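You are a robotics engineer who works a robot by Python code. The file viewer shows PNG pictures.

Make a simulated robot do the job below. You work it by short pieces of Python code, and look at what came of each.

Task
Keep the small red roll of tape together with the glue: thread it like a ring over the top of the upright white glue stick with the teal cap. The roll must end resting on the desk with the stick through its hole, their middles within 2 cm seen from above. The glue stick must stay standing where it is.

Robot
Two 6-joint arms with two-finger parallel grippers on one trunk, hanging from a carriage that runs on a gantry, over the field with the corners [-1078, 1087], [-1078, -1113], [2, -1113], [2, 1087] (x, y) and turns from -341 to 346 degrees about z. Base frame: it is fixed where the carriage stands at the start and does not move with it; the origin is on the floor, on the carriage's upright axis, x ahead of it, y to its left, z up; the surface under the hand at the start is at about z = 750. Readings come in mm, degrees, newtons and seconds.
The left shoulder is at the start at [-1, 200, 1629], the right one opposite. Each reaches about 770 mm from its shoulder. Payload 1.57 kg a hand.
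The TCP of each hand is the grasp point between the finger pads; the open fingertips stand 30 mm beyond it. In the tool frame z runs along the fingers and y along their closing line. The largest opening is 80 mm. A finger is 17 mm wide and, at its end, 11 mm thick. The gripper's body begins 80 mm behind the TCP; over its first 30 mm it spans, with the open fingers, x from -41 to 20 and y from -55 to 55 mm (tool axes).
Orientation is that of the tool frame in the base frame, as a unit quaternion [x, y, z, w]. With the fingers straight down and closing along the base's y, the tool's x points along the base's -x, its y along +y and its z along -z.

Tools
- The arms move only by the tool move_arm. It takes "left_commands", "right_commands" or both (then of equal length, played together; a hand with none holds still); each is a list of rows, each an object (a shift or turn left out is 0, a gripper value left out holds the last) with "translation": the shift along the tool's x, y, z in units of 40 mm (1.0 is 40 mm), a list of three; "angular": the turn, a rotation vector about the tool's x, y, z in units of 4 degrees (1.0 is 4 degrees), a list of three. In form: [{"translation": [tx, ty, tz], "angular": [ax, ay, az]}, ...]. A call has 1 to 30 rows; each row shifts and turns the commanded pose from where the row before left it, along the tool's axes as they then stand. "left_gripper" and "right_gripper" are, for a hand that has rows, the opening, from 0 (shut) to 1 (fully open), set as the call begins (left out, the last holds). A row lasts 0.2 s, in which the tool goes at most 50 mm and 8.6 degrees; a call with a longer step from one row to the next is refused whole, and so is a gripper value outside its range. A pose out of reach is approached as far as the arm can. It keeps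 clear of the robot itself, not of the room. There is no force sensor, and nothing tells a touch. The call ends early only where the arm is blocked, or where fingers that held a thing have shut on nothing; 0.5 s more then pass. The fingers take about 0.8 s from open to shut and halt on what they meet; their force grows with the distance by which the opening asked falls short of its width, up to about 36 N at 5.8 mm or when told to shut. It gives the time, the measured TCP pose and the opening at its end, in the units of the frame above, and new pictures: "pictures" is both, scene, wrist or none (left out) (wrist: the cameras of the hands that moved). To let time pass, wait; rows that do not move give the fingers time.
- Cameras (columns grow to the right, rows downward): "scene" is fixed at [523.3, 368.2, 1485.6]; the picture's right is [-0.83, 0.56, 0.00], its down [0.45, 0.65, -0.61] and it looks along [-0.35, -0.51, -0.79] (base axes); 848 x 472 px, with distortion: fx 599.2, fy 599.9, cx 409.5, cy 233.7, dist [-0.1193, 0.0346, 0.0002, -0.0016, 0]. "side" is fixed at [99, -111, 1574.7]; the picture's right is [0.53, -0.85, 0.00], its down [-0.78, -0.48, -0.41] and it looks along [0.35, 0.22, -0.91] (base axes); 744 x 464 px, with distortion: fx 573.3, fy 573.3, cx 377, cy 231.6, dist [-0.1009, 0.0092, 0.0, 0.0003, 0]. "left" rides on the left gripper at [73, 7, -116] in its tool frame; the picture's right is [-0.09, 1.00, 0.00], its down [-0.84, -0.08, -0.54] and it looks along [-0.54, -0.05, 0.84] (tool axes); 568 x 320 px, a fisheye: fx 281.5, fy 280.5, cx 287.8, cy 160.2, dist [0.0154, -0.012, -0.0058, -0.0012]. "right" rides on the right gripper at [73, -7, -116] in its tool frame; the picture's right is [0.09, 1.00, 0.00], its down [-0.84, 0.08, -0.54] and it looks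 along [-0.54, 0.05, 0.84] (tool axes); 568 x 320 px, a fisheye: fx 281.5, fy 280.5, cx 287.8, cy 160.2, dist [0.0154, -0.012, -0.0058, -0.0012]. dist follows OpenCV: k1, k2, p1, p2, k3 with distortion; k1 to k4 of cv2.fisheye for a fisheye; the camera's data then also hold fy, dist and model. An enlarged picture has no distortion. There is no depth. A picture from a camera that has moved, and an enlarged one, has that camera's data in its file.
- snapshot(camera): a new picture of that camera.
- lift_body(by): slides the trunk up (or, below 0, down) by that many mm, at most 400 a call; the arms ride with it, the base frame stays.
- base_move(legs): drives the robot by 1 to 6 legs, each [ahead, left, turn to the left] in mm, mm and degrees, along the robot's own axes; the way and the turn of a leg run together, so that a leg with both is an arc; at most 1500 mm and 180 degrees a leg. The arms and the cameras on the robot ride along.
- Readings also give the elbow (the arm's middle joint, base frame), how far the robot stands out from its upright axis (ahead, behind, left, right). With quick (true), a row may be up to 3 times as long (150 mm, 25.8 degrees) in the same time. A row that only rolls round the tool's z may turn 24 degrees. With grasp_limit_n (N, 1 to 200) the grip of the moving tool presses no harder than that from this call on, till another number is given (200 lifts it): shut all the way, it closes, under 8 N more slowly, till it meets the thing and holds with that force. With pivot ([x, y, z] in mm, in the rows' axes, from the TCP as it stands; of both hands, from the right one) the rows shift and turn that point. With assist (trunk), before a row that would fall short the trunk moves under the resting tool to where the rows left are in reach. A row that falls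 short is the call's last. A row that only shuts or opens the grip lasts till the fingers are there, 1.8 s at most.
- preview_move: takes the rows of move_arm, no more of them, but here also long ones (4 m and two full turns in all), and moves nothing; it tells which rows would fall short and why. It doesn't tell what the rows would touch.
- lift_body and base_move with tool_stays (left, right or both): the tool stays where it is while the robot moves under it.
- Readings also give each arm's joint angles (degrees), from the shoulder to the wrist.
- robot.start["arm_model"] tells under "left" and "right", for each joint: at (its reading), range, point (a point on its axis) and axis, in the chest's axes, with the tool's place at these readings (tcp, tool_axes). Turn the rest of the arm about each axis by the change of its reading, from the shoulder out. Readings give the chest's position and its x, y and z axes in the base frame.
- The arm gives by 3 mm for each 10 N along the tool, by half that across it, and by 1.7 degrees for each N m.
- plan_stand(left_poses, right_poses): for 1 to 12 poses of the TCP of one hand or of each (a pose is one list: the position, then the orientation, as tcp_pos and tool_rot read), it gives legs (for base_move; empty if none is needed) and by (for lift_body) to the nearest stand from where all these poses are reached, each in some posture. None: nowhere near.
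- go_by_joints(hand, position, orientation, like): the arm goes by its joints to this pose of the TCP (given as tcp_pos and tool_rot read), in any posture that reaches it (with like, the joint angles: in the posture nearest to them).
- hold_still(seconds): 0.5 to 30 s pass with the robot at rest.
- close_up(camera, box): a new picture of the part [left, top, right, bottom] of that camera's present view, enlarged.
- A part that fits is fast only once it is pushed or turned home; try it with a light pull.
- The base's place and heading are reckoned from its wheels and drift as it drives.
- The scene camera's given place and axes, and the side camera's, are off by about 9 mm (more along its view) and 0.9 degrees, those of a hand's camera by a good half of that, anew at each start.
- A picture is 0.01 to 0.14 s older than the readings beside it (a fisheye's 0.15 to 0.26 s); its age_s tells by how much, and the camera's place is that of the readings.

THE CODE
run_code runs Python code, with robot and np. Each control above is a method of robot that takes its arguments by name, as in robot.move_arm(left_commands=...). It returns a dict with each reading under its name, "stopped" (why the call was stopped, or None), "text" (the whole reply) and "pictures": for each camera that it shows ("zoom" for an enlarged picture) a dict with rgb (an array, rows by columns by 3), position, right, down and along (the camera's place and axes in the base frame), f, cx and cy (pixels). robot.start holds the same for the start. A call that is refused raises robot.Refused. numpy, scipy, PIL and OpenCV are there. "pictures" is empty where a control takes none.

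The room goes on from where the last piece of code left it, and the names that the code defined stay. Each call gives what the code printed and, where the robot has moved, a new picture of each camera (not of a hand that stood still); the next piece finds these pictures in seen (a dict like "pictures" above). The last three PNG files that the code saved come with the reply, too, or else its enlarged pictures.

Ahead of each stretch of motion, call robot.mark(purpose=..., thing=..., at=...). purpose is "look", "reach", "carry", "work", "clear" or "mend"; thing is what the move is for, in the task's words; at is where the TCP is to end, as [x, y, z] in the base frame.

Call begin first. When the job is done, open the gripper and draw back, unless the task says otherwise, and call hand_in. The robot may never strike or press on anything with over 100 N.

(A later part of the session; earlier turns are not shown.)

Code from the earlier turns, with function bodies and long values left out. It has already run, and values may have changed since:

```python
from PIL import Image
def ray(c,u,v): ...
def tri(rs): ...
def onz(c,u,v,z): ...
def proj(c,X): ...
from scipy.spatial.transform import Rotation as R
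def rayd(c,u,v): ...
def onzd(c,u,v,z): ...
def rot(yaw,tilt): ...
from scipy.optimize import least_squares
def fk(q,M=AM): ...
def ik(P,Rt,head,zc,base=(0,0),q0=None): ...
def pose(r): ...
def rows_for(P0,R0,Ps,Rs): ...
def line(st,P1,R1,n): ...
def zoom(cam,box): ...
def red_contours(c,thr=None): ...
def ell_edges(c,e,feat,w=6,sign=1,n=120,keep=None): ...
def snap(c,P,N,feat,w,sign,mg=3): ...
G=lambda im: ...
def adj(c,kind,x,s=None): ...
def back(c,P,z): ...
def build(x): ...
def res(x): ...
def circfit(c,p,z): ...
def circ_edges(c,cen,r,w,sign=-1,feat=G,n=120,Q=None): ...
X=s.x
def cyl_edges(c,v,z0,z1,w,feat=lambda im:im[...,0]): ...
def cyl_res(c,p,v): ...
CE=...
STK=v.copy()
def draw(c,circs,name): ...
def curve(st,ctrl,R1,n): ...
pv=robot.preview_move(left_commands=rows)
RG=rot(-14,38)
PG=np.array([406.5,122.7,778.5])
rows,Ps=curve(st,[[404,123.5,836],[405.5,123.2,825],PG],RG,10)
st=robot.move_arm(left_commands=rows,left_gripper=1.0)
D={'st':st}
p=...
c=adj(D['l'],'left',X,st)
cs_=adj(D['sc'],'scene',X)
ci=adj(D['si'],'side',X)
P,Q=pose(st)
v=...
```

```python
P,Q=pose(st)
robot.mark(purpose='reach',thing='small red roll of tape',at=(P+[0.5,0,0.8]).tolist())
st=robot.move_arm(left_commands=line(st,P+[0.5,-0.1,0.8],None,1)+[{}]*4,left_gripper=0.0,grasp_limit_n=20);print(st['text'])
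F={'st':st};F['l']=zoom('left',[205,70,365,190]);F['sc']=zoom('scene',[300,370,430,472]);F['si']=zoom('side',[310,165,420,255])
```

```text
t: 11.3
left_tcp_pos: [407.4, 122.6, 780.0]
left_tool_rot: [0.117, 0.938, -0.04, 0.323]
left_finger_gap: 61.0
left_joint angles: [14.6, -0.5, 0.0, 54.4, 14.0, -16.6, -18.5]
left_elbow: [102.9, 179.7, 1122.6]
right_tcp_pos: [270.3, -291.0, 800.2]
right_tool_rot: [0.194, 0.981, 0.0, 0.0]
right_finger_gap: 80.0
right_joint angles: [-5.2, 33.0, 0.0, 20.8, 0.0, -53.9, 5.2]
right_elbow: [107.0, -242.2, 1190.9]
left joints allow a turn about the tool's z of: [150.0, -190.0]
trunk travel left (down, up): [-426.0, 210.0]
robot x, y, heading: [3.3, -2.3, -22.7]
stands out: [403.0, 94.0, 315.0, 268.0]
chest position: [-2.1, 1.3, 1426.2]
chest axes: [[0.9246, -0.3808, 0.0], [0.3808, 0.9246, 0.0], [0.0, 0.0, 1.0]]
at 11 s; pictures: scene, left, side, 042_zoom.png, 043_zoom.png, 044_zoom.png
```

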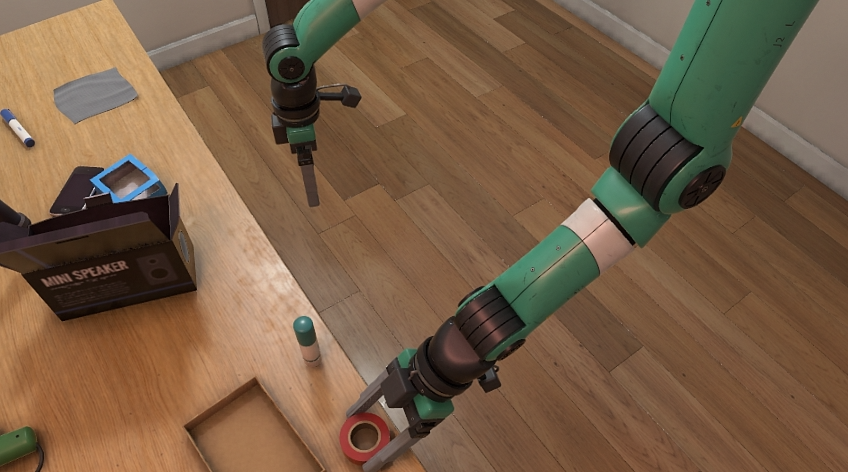

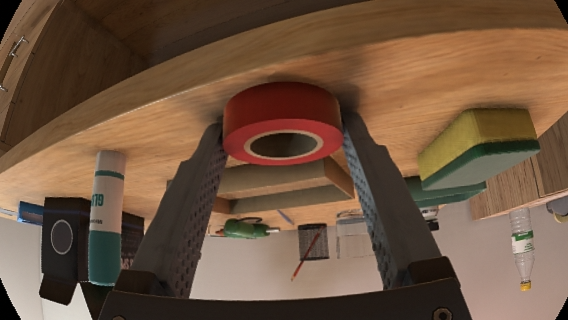

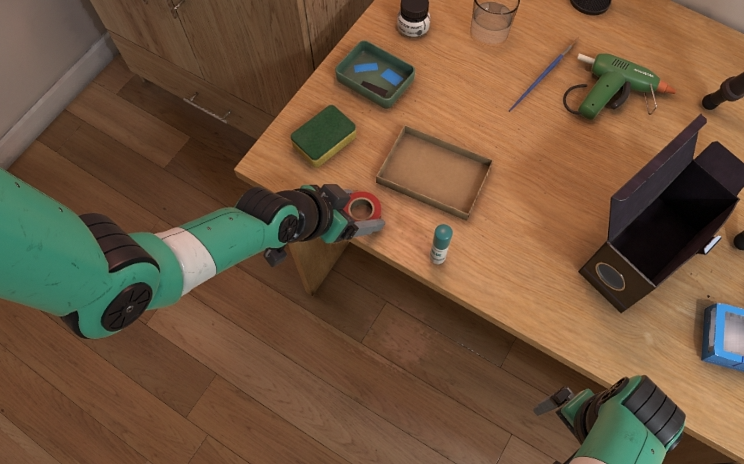

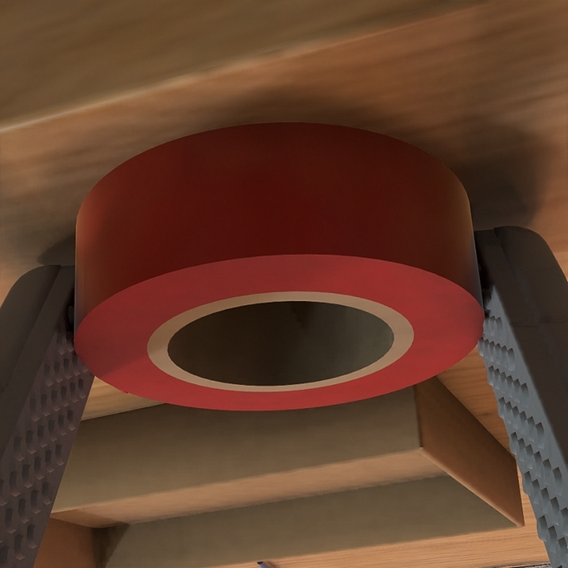

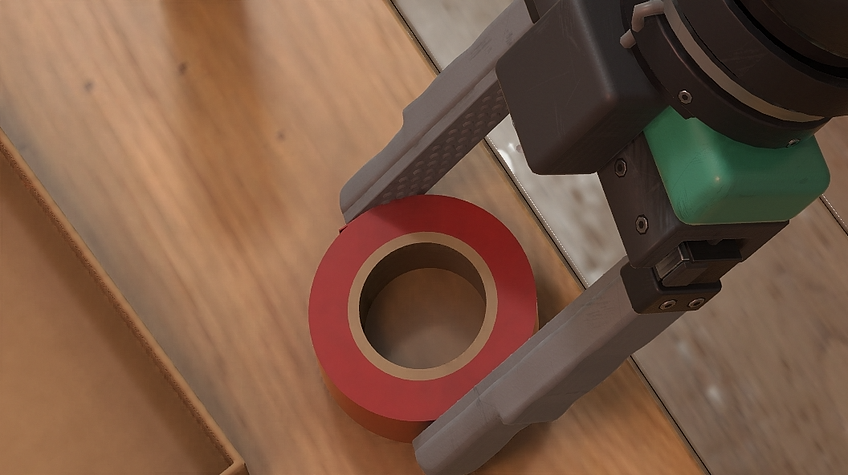

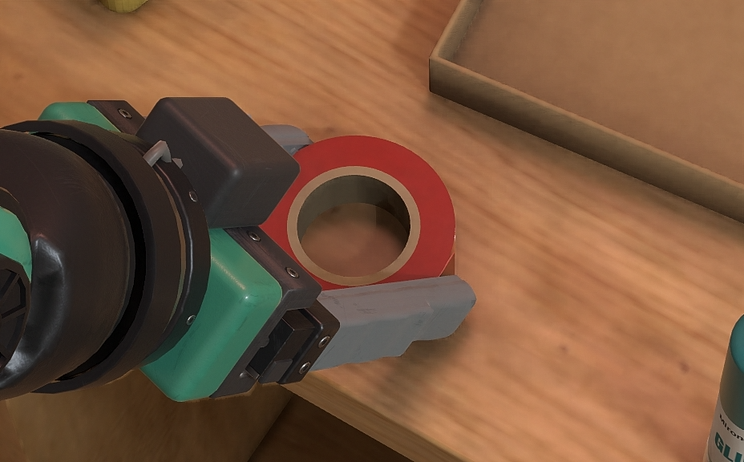

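```python
P,Q=pose(st);ring_t=Q.inv().apply(np.array([418.7,119.9,766.3])-P);print(ring_t)
RP=R.from_euler('z',-16,degrees=True)*Q
off=RP.apply(ring_t);PH=np.array([STK[0]-off[0],STK[1]-off[1],893.]);print(PH)
rows,Ps=curve(st,[[407,123,885],[407,125,906],[407,90,898],PH],RP,14);print(Ps)
pv=robot.preview_move(left_commands=rows);print(pv['text'])
assert 'every row is in reach' in pv['text'] and Ps[Ps[:,1]<60][:,2].min()>888
robot.mark(purpose='carry',thing='small red roll of tape',at=PH.tolist())
st=robot.move_arm(left_commands=rows);print(st['text'])
H={'st':st};H['l']=zoom('left',[195,20,375,190]);H['sc']=zoom('scene',[245,265,365,375]);H['si']=zoom('side',[395,175,495,275])
```

```text
[-0.72  0.15 17.95]
[407.69 -13.49 893.  ]
[[407.39 122.61 783.44]
 [407.35 122.66 793.07]
 [407.3  122.71 807.86]
 [407.23 122.63 826.78]
 [407.15 121.89 848.78]
 [407.09 118.37 872.55]
 [407.07 103.71 891.97]
 [407.16  79.27 896.9 ]
 [407.28  55.2  896.71]
 [407.4   33.22 895.59]
 [407.51  14.33 894.49]
 [407.6   -0.44 893.67]
 [407.67 -10.05 893.17]
 [407.69 -13.49 893.  ]]
every row is in reach
t: 14.6
left_tcp_pos: [406.3, -14.4, 891.6]
left_tool_rot: [0.245, 0.914, -0.085, 0.312]
left_finger_gap: 61.0
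left_joint angles: [-8.9, -2.9, 0.0, 88.4, -0.8, -47.8, 1.5]
left_elbow: [90.1, 174.4, 1121.7]
right_tcp_pos: [270.3, -291.0, 800.2]
right_tool_rot: [0.194, 0.981, 0.0, 0.0]
right_finger_gap: 80.0
right_joint angles: [-5.2, 33.0, 0.0, 20.9, 0.0, -53.9, 5.2]
right_elbow: [107.0, -242.2, 1190.9]
left joints allow a turn about the tool's z of: [170.0, -170.0]
trunk travel left (down, up): [-426.0, 210.0]
robot x, y, heading: [3.3, -2.3, -22.7]
stands out: [413.0, 94.0, 272.0, 268.0]
chest position: [-2.1, 1.3, 1426.2]
chest axes: [[0.9246, -0.3808, 0.0], [0.3808, 0.9246, 0.0], [0.0, 0.0, 1.0]]
at 15 s; pictures: scene, left, side, 048_zoom.png, 049_zoom.png, 050_zoom.png
```

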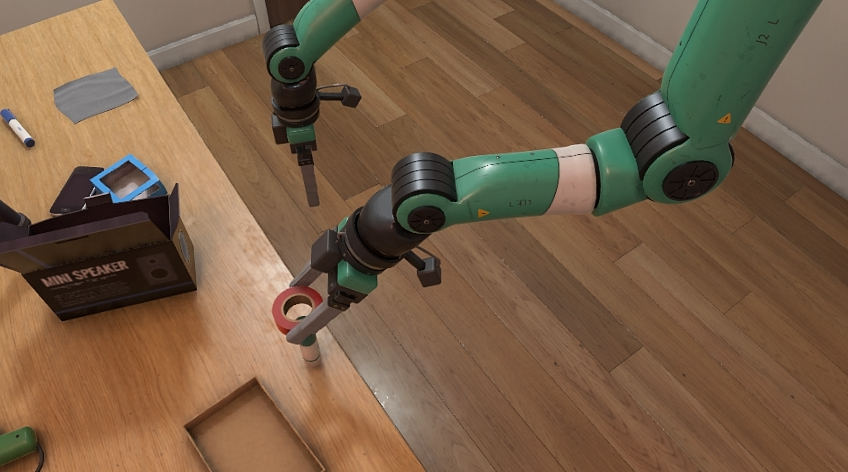

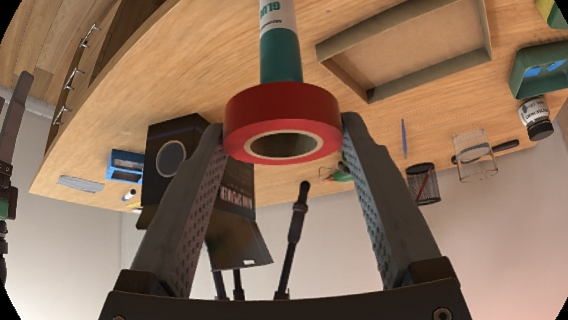

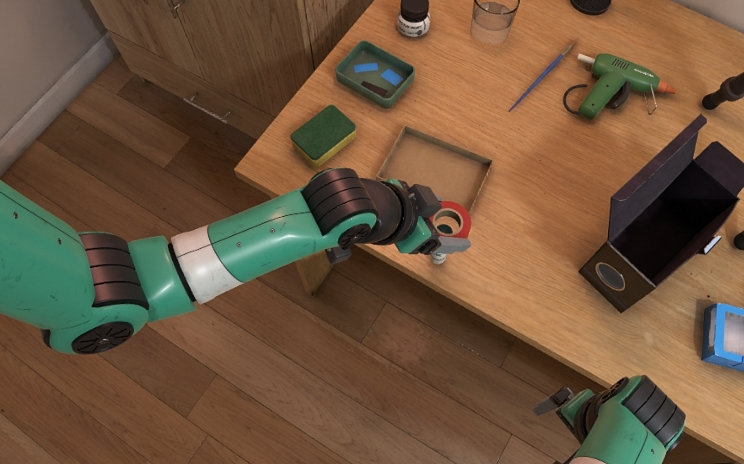

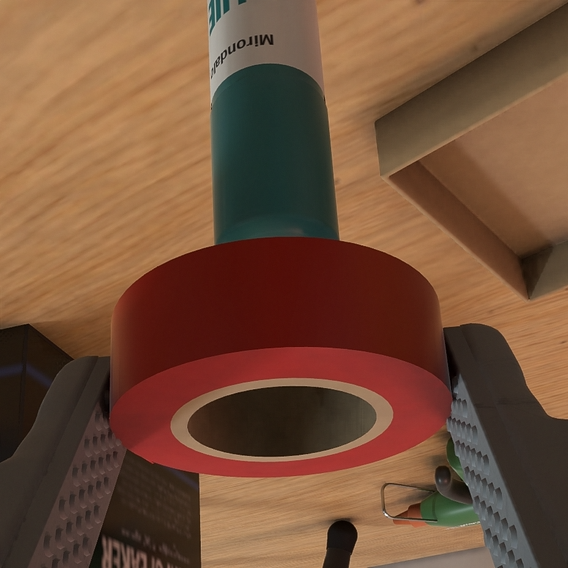

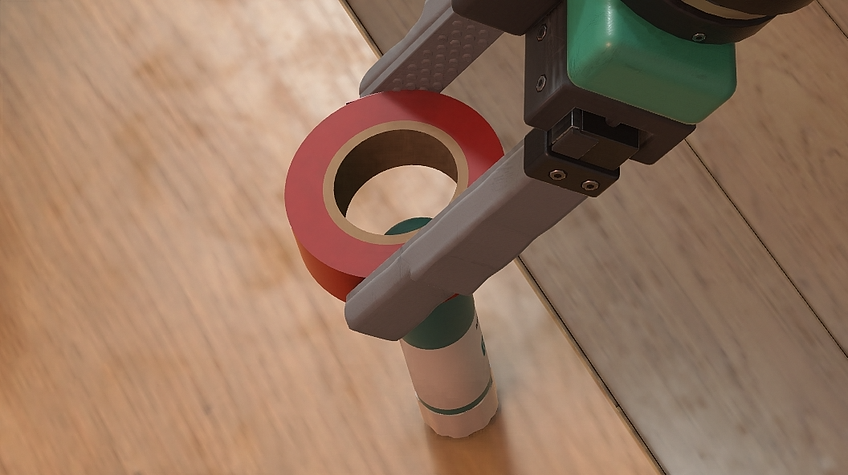

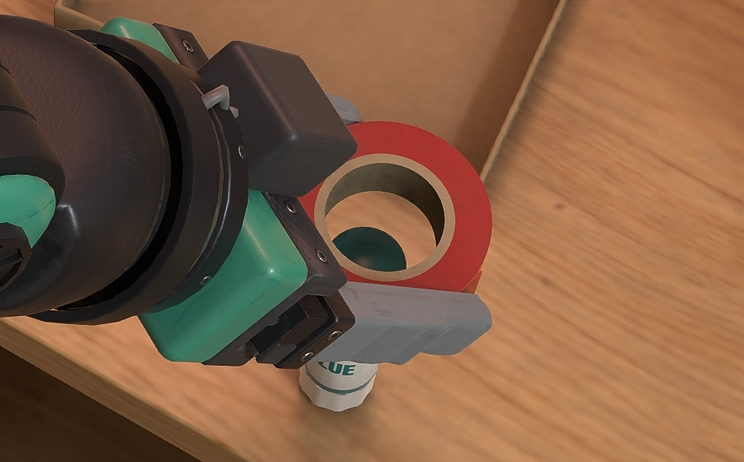

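```python
def ring3d(H,guess=None):
    st=H['st'];P,Q=pose(st);g0=P+Q.apply(ring_t) if guess is None else np.array(guess,float)
    cs={'l':adj(H['l'],'left',X,st),'sc':adj(H['sc'],'scene',X),'si':adj(H['si'],'side',X)};ed={}
    print('by kinematics',g0)
    for k,c in cs.items():
        v=np.r_[g0[:2],20.5]
        for w in((10,5,3) if k=='l' else (6,3)):
            p=circ_edges(c,[v[0],v[1],g0[2]],v[2],w);v=circfit(c,p,g0[2])
        XX,_=back(c,p,g0[2]);ed[k]=p[np.abs(np.linalg.norm(XX[:,:2]-v[:2],axis=1)-v[2])<.4];print(k,v,len(ed[k]))
    def rr(v,ks):return np.concatenate([np.linalg.norm(back(cs[k],ed[k],v[2])[0][:,:2]-v[:2],axis=1)-20.48 for k in ks])
    for ks in(['sc','si'],['l'],['l','sc','si']):
        out=least_squares(rr,g0,args=(ks,)).x;print(ks,out)
    return cs,out
cs,rc=ring3d(H)
p=cyl_edges(cs['l'],STK,808,832,9);r=cyl_res(cs['l'],p,STK);print('stick in hand cam',len(r),np.median(r[:20]),np.median(r[-20:]),STK)
circs=[([STK[0],STK[1],746.5],12.5,(0,255,0)),([STK[0],STK[1],840],12.5,(255,255,0)),([STK[0],STK[1],rc[2]],12.5,(0,255,255))]
for k in cs: draw(cs[k],circs,'h_'+k+'.png')
print(pose(st)[1].as_euler('ZYX',degrees=True),Q.as_euler('ZYX',degrees=True))
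```

```text
by kinematics [416.36 -20.09 877.85]
l [426.37 -25.08  33.15] 50
sc [417.1  -22.37  20.44] 103
si [418.44 -21.47  20.46] 109
['sc', 'si'] [417.51 -21.53 879.43]
['l'] [380.42   5.28 900.3 ]
['l', 'sc', 'si'] [416.93 -20.6  879.  ]
stick in hand cam 50 0.5203634434209476 -0.5672969551242311 [417.81 -19.2   12.47]
[ 150.05   37.73 -179.82] [165.77  38.   179.96]
at 15 s; pictures: h_l.png, h_sc.png, h_si.png
```

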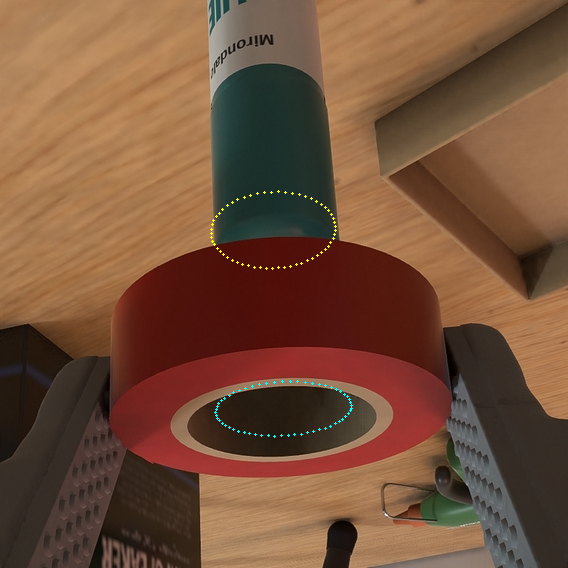

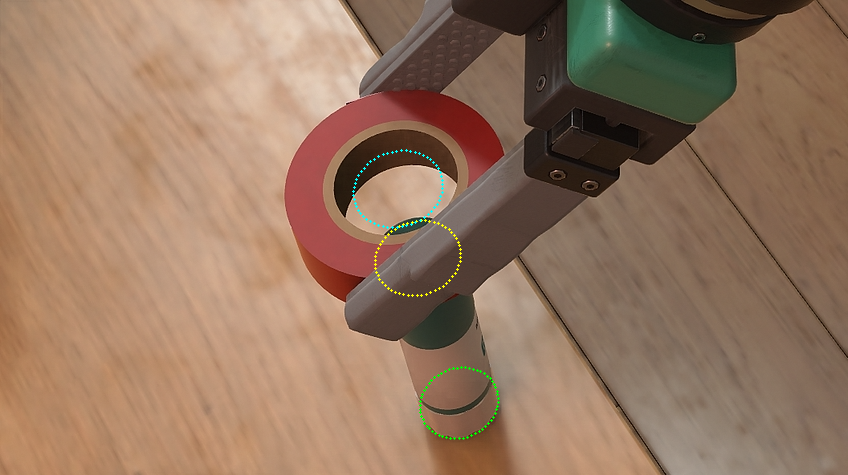

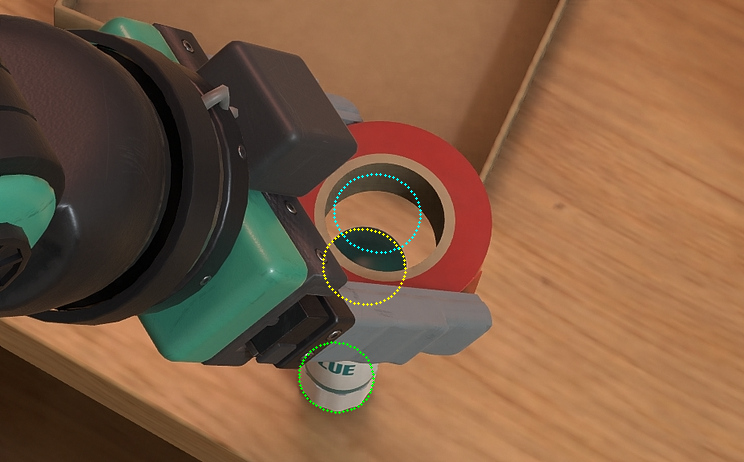

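```python
cs,rc=ring3d(H,[417.3,-21,879.3])
d=STK[:2]-rc[:2];d=(d+np.array([0.3,2.3]))/2;print('shift',d)
assert np.linalg.norm(d)<3.5
P,Q=pose(st);PL=np.array([P[0]+d[0],P[1]+d[1],781.0])
n=20;s_=np.arange(1,n+1)/n;sz=s_*s_*(3-2*s_);sl=np.clip(np.arange(1,n+1)/3,0,1)
Ps=np.c_[P[0]+d[0]*sl,P[1]+d[1]*sl,P[2]+(PL[2]-P[2])*sz]
rows=rows_for(P,Q,Ps,[Q]*n)
pv=robot.preview_move(left_commands=rows);print(pv['text']);assert 'every row is in reach' in pv['text']
robot.mark(purpose='carry',thing='small red roll of tape, over the glue stick',at=PL.tolist())
st=robot.move_arm(left_commands=rows);print(st['text'])
L={'st':st};L['l']=zoom('left',[195,60,375,230]);L['sc']=zoom('scene',[255,295,375,400]);L['si']=zoom('side',[390,205,490,300])
cs,rc=ring3d(L,pose(st)[0]+pose(st)[1].apply(ring_t)+[.8,-.8,1.3])
for k in('l','sc','si'):Image.fromarray(L[k]['rgb']).save('L_'+k+'.png')
```

```text
by kinematics [417.3 -21.  879.3]
l [422.71 -22.95  20.95] 120
sc [417.33 -21.46  20.38] 104
si [417.78 -21.65  20.42] 109
['sc', 'si'] [417.52 -21.53 879.42]
['l'] [420.08 -21.22 880.59]
['l', 'sc', 'si'] [417.73 -20.83 881.3 ]
shift [0.19 1.97]
every row is in reach
t: 18.9
left_tcp_pos: [407.3, -12.4, 781.8]
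left_tool_rot: [0.246, 0.914, -0.086, 0.312]
left_finger_gap: 61.0
left_joint angles: [-8.1, 10.6, 0.0, 40.1, -0.4, -12.9, 0.8]
left_elbow: [152.1, 140.9, 1134.1]
right_tcp_pos: [270.3, -290.9, 800.2]
right_tool_rot: [0.194, 0.981, 0.0, 0.0]
right_finger_gap: 80.0
right_joint angles: [-5.2, 33.0, 0.0, 20.9, 0.0, -53.9, 5.2]
right_elbow: [107.0, -242.2, 1190.9]
left joints allow a turn about the tool's z of: [170.0, -170.0]
trunk travel left (down, up): [-426.0, 210.0]
robot x, y, heading: [3.3, -2.3, -22.7]
stands out: [413.0, 94.0, 271.0, 268.0]
chest position: [-2.1, 1.3, 1426.2]
chest axes: [[0.9246, -0.3808, 0.0], [0.3808, 0.9246, 0.0], [0.0, 0.0, 1.0]]
by kinematics [418.14 -18.93 769.35]
l [420.63 -18.83  20.59] 89
sc [418.3  -18.43  20.41] 83
si [417.62 -19.03  20.43] 78
['sc', 'si'] [418.11 -18.94 768.3 ]
['l'] [420.1  -18.46 769.6 ]
['l', 'sc', 'si'] [418.35 -18.19 770.18]
at 19 s; pictures: scene, left, side, L_l.png, L_sc.png, L_si.png
```

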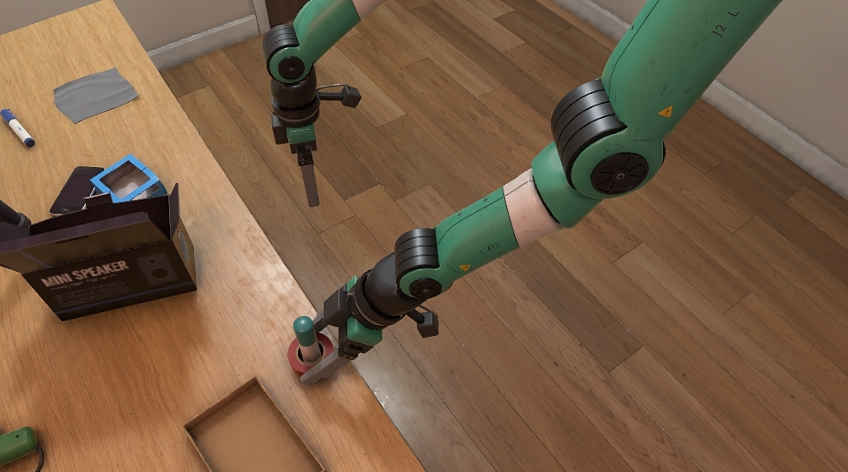

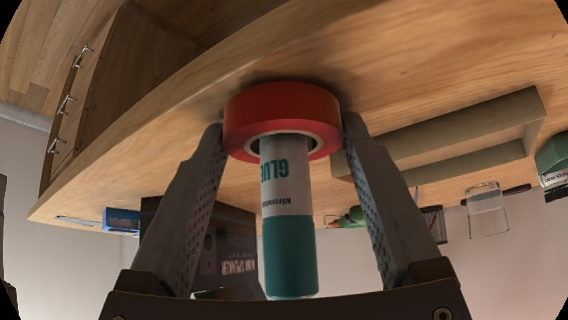

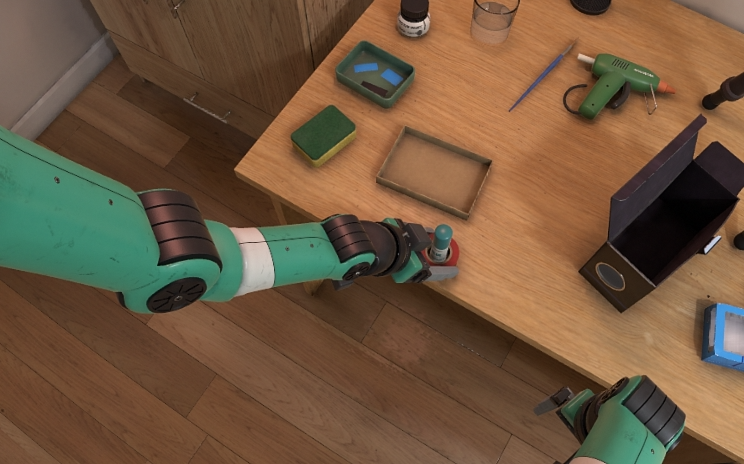

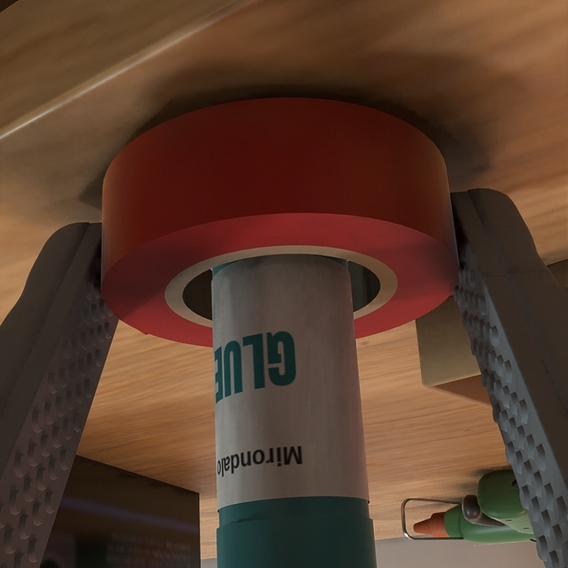

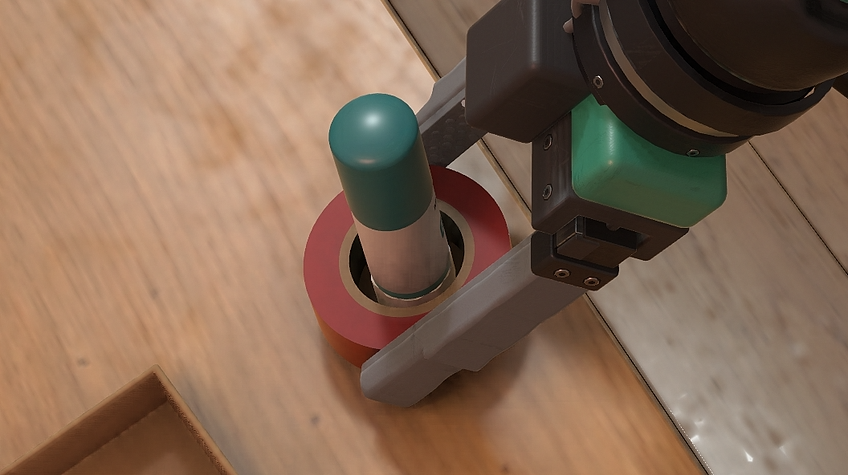

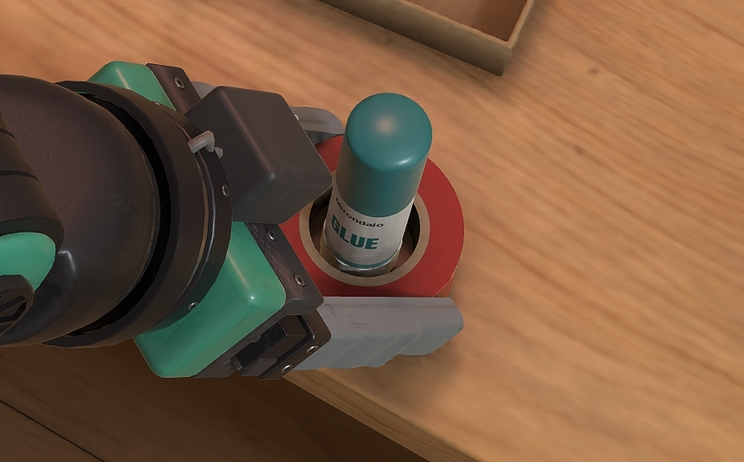

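```python
P,Q=pose(st)
robot.mark(purpose='carry',thing='small red roll of tape, onto the desk',at=(P+[0,0,-2]).tolist())
st=robot.move_arm(left_commands=line(st,P+[0,0,-2],None,1));print(st['stopped'],st['left_tcp_pos'])
P,Q=pose(st);PE=P+Q.apply([0,0,-110])
robot.mark(purpose='clear',thing='small red roll of tape',at=PE.tolist())
st=robot.move_arm(left_commands=[{}],left_gripper=1.0);print(st['stopped'],st['left_tcp_pos'],st['left_finger_gap'])
if st['left_finger_gap']>76:
    st=robot.move_arm(left_commands=line(st,PE,None,8));print(st['text'])
N={'st':st};N['l']=zoom('left',[215,100,350,250]);N['sc']=zoom('scene',[255,295,375,400]);N['si']=zoom('side',[390,205,490,300])
cs,rc=ring3d(N,[418.1,-19,766])
CE={k:cyl_edges(cs[k],STK,812,832,5) for k in('sc','si')}
v=least_squares(lambda v:np.concatenate([cyl_res(cs[k],CE[k],v) for k in CE]),STK,loss='cauchy',f_scale=.3).x;print('stick',v,'before',STK)
for k in('l','sc','si'):Image.fromarray(N[k]['rgb']).save('N_'+k+'.png')
```

```text
None [408.6, -11.4, 781.2]
None [408.6, -11.4, 780.7] 80.2
t: 21.9
left_tcp_pos: [349.5, 21.5, 868.1]
left_tool_rot: [0.245, 0.914, -0.085, 0.313]
left_finger_gap: 80.2
left_joint angles: [-8.4, -14.3, 0.0, 92.9, -0.5, -40.9, 1.0]
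left_elbow: [37.8, 205.0, 1124.5]
right_tcp_pos: [270.3, -290.9, 800.3]
right_tool_rot: [0.194, 0.981, 0.0, 0.0]
right_finger_gap: 80.0
right_joint angles: [-5.2, 33.0, 0.0, 20.8, 0.0, -53.9, 5.2]
right_elbow: [107.0, -242.2, 1190.9]
left joints allow a turn about the tool's z of: [170.0, -170.0]
trunk travel left (down, up): [-426.0, 210.0]
robot x, y, heading: [3.3, -2.3, -22.7]
stands out: [403.0, 100.0, 271.0, 268.0]
chest position: [-2.1, 1.3, 1426.2]
chest axes: [[0.9246, -0.3808, 0.0], [0.3808, 0.9246, 0.0], [0.0, 0.0, 1.0]]
by kinematics [418.1 -19.  766. ]
Traceback (most recent call last):
  File "code22", line 10, in <module>
    cs,rc=ring3d(N,[418.1,-19,766])
          ~~~~~~^^^^^^^^^^^^^^^^^^^
  File "code20", line 8, in ring3d
    p=circ_edges(c,[v[0],v[1],g0[2]],v[2],w);v=circfit(c,p,g0[2])
                                               ~~~~~~~^^^^^^^^^^^
  File "code11", line 5, in circfit
    XX,t=back(c,p,z);s=least_squares(lambda v:np.linalg.norm(XX[:,:2]-v[:2],axis=1)-v[2],np.r_[XX[:,:2].mean(0),20],loss='cauchy',f_scale=.2);return s.x
         ~~~~^^^^^^^
  File "code8", line 49, in back
    d=c['along']+np.outer((P[:,0]-c['cx'])/c['f'],c['right'])+np.outer((P[:,1]-c['cy'])/c['f'],c['down'])
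                           ~^^^^^
IndexError: too many indices for array: array is 1-dimensional, but 2 were indexed
at 22 s; pictures: scene, left, side, 061_zoom.png, 062_zoom.png, 063_zoom.png
```

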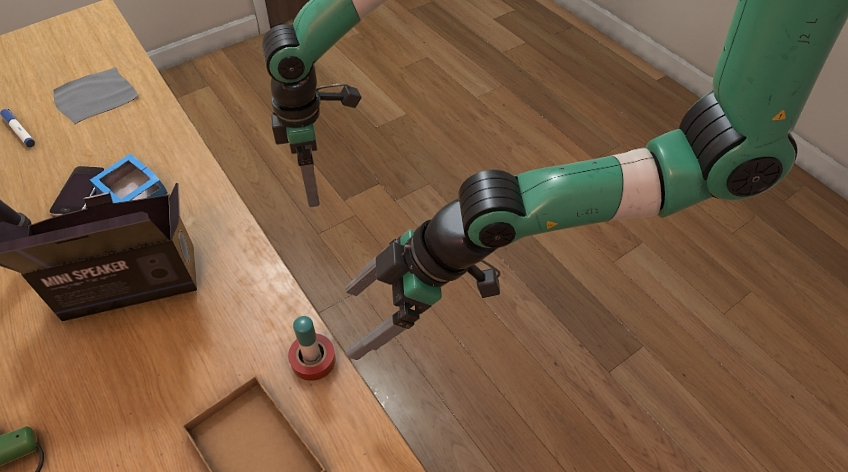

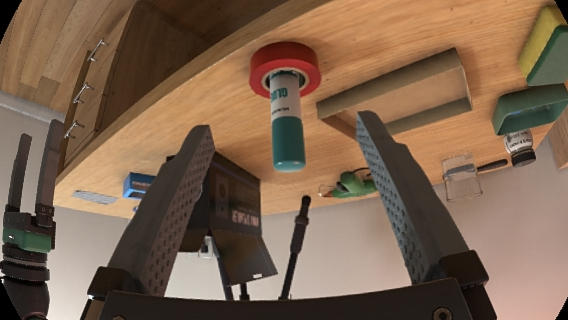

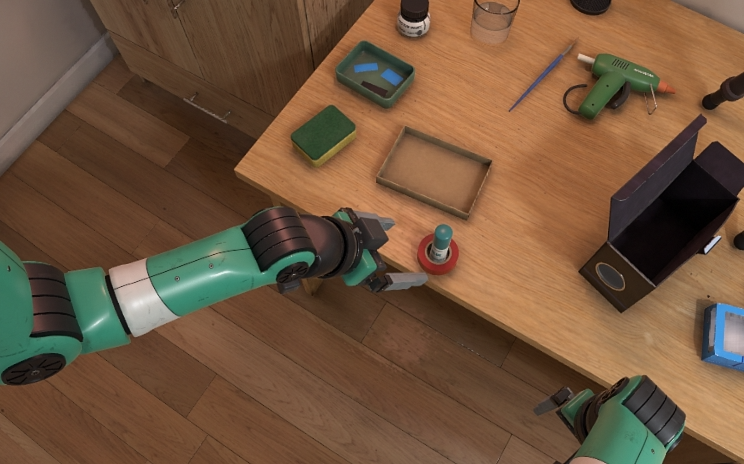

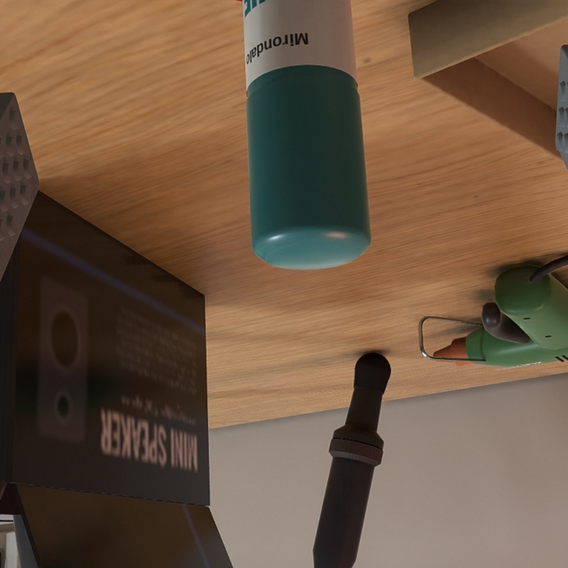

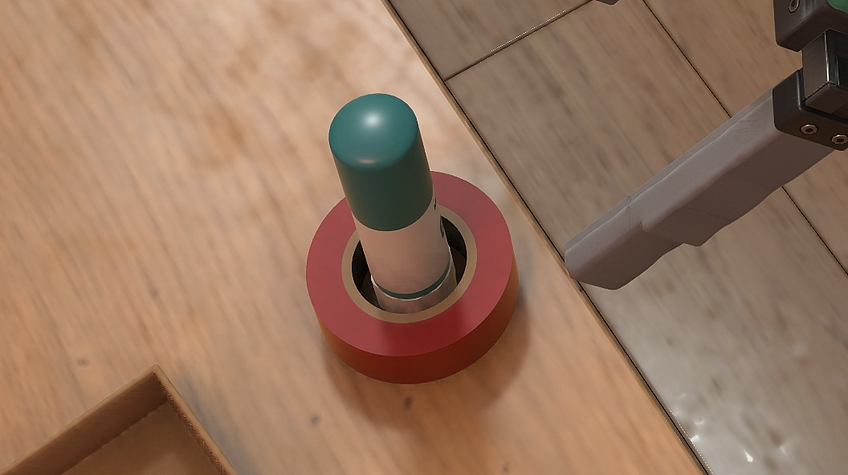

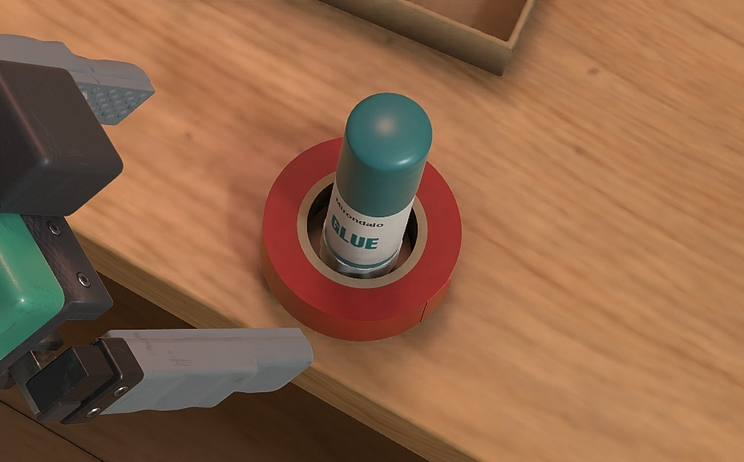

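```python
N['l']=zoom('left',[220,30,350,180])
cs,rc=ring3d(N,[418.1,-18.6,766.5])
CE={k:cyl_edges(cs[k],STK,812,832,5) for k in('sc','si')}
v=least_squares(lambda v:np.concatenate([cyl_res(cs[k],CE[k],v) for k in CE]),STK,loss='cauchy',f_scale=.3).x;print('stick',v,'before',STK)
```

```text
by kinematics [418.1 -18.6 766.5]
l [420.59 -20.39  20.77] 93
sc [418.25 -17.71  20.41] 96
si [417.8  -18.44  20.45] 94
['sc', 'si'] [418.14 -18.3  765.49]
['l'] [418.22 -18.88 768.49]
['l', 'sc', 'si'] [418.06 -18.26 768.17]
stick [417.64 -19.36  12.34] before [417.81 -19.2   12.47]
at 22 s; pictures: 065_zoom.png
```

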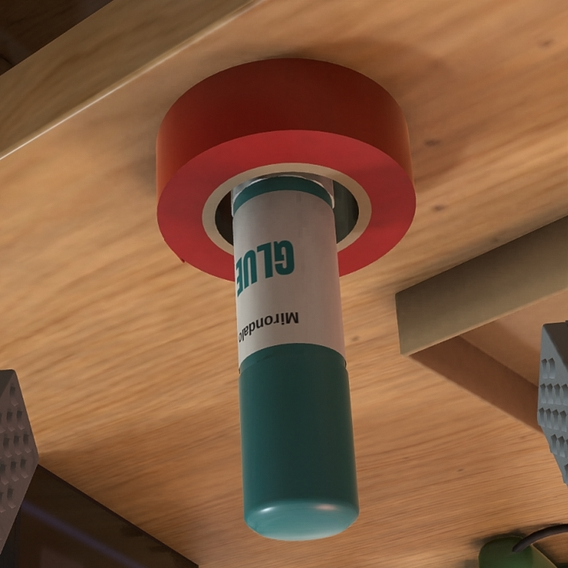

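Request:
hand_in()

```text
Handed in.
```

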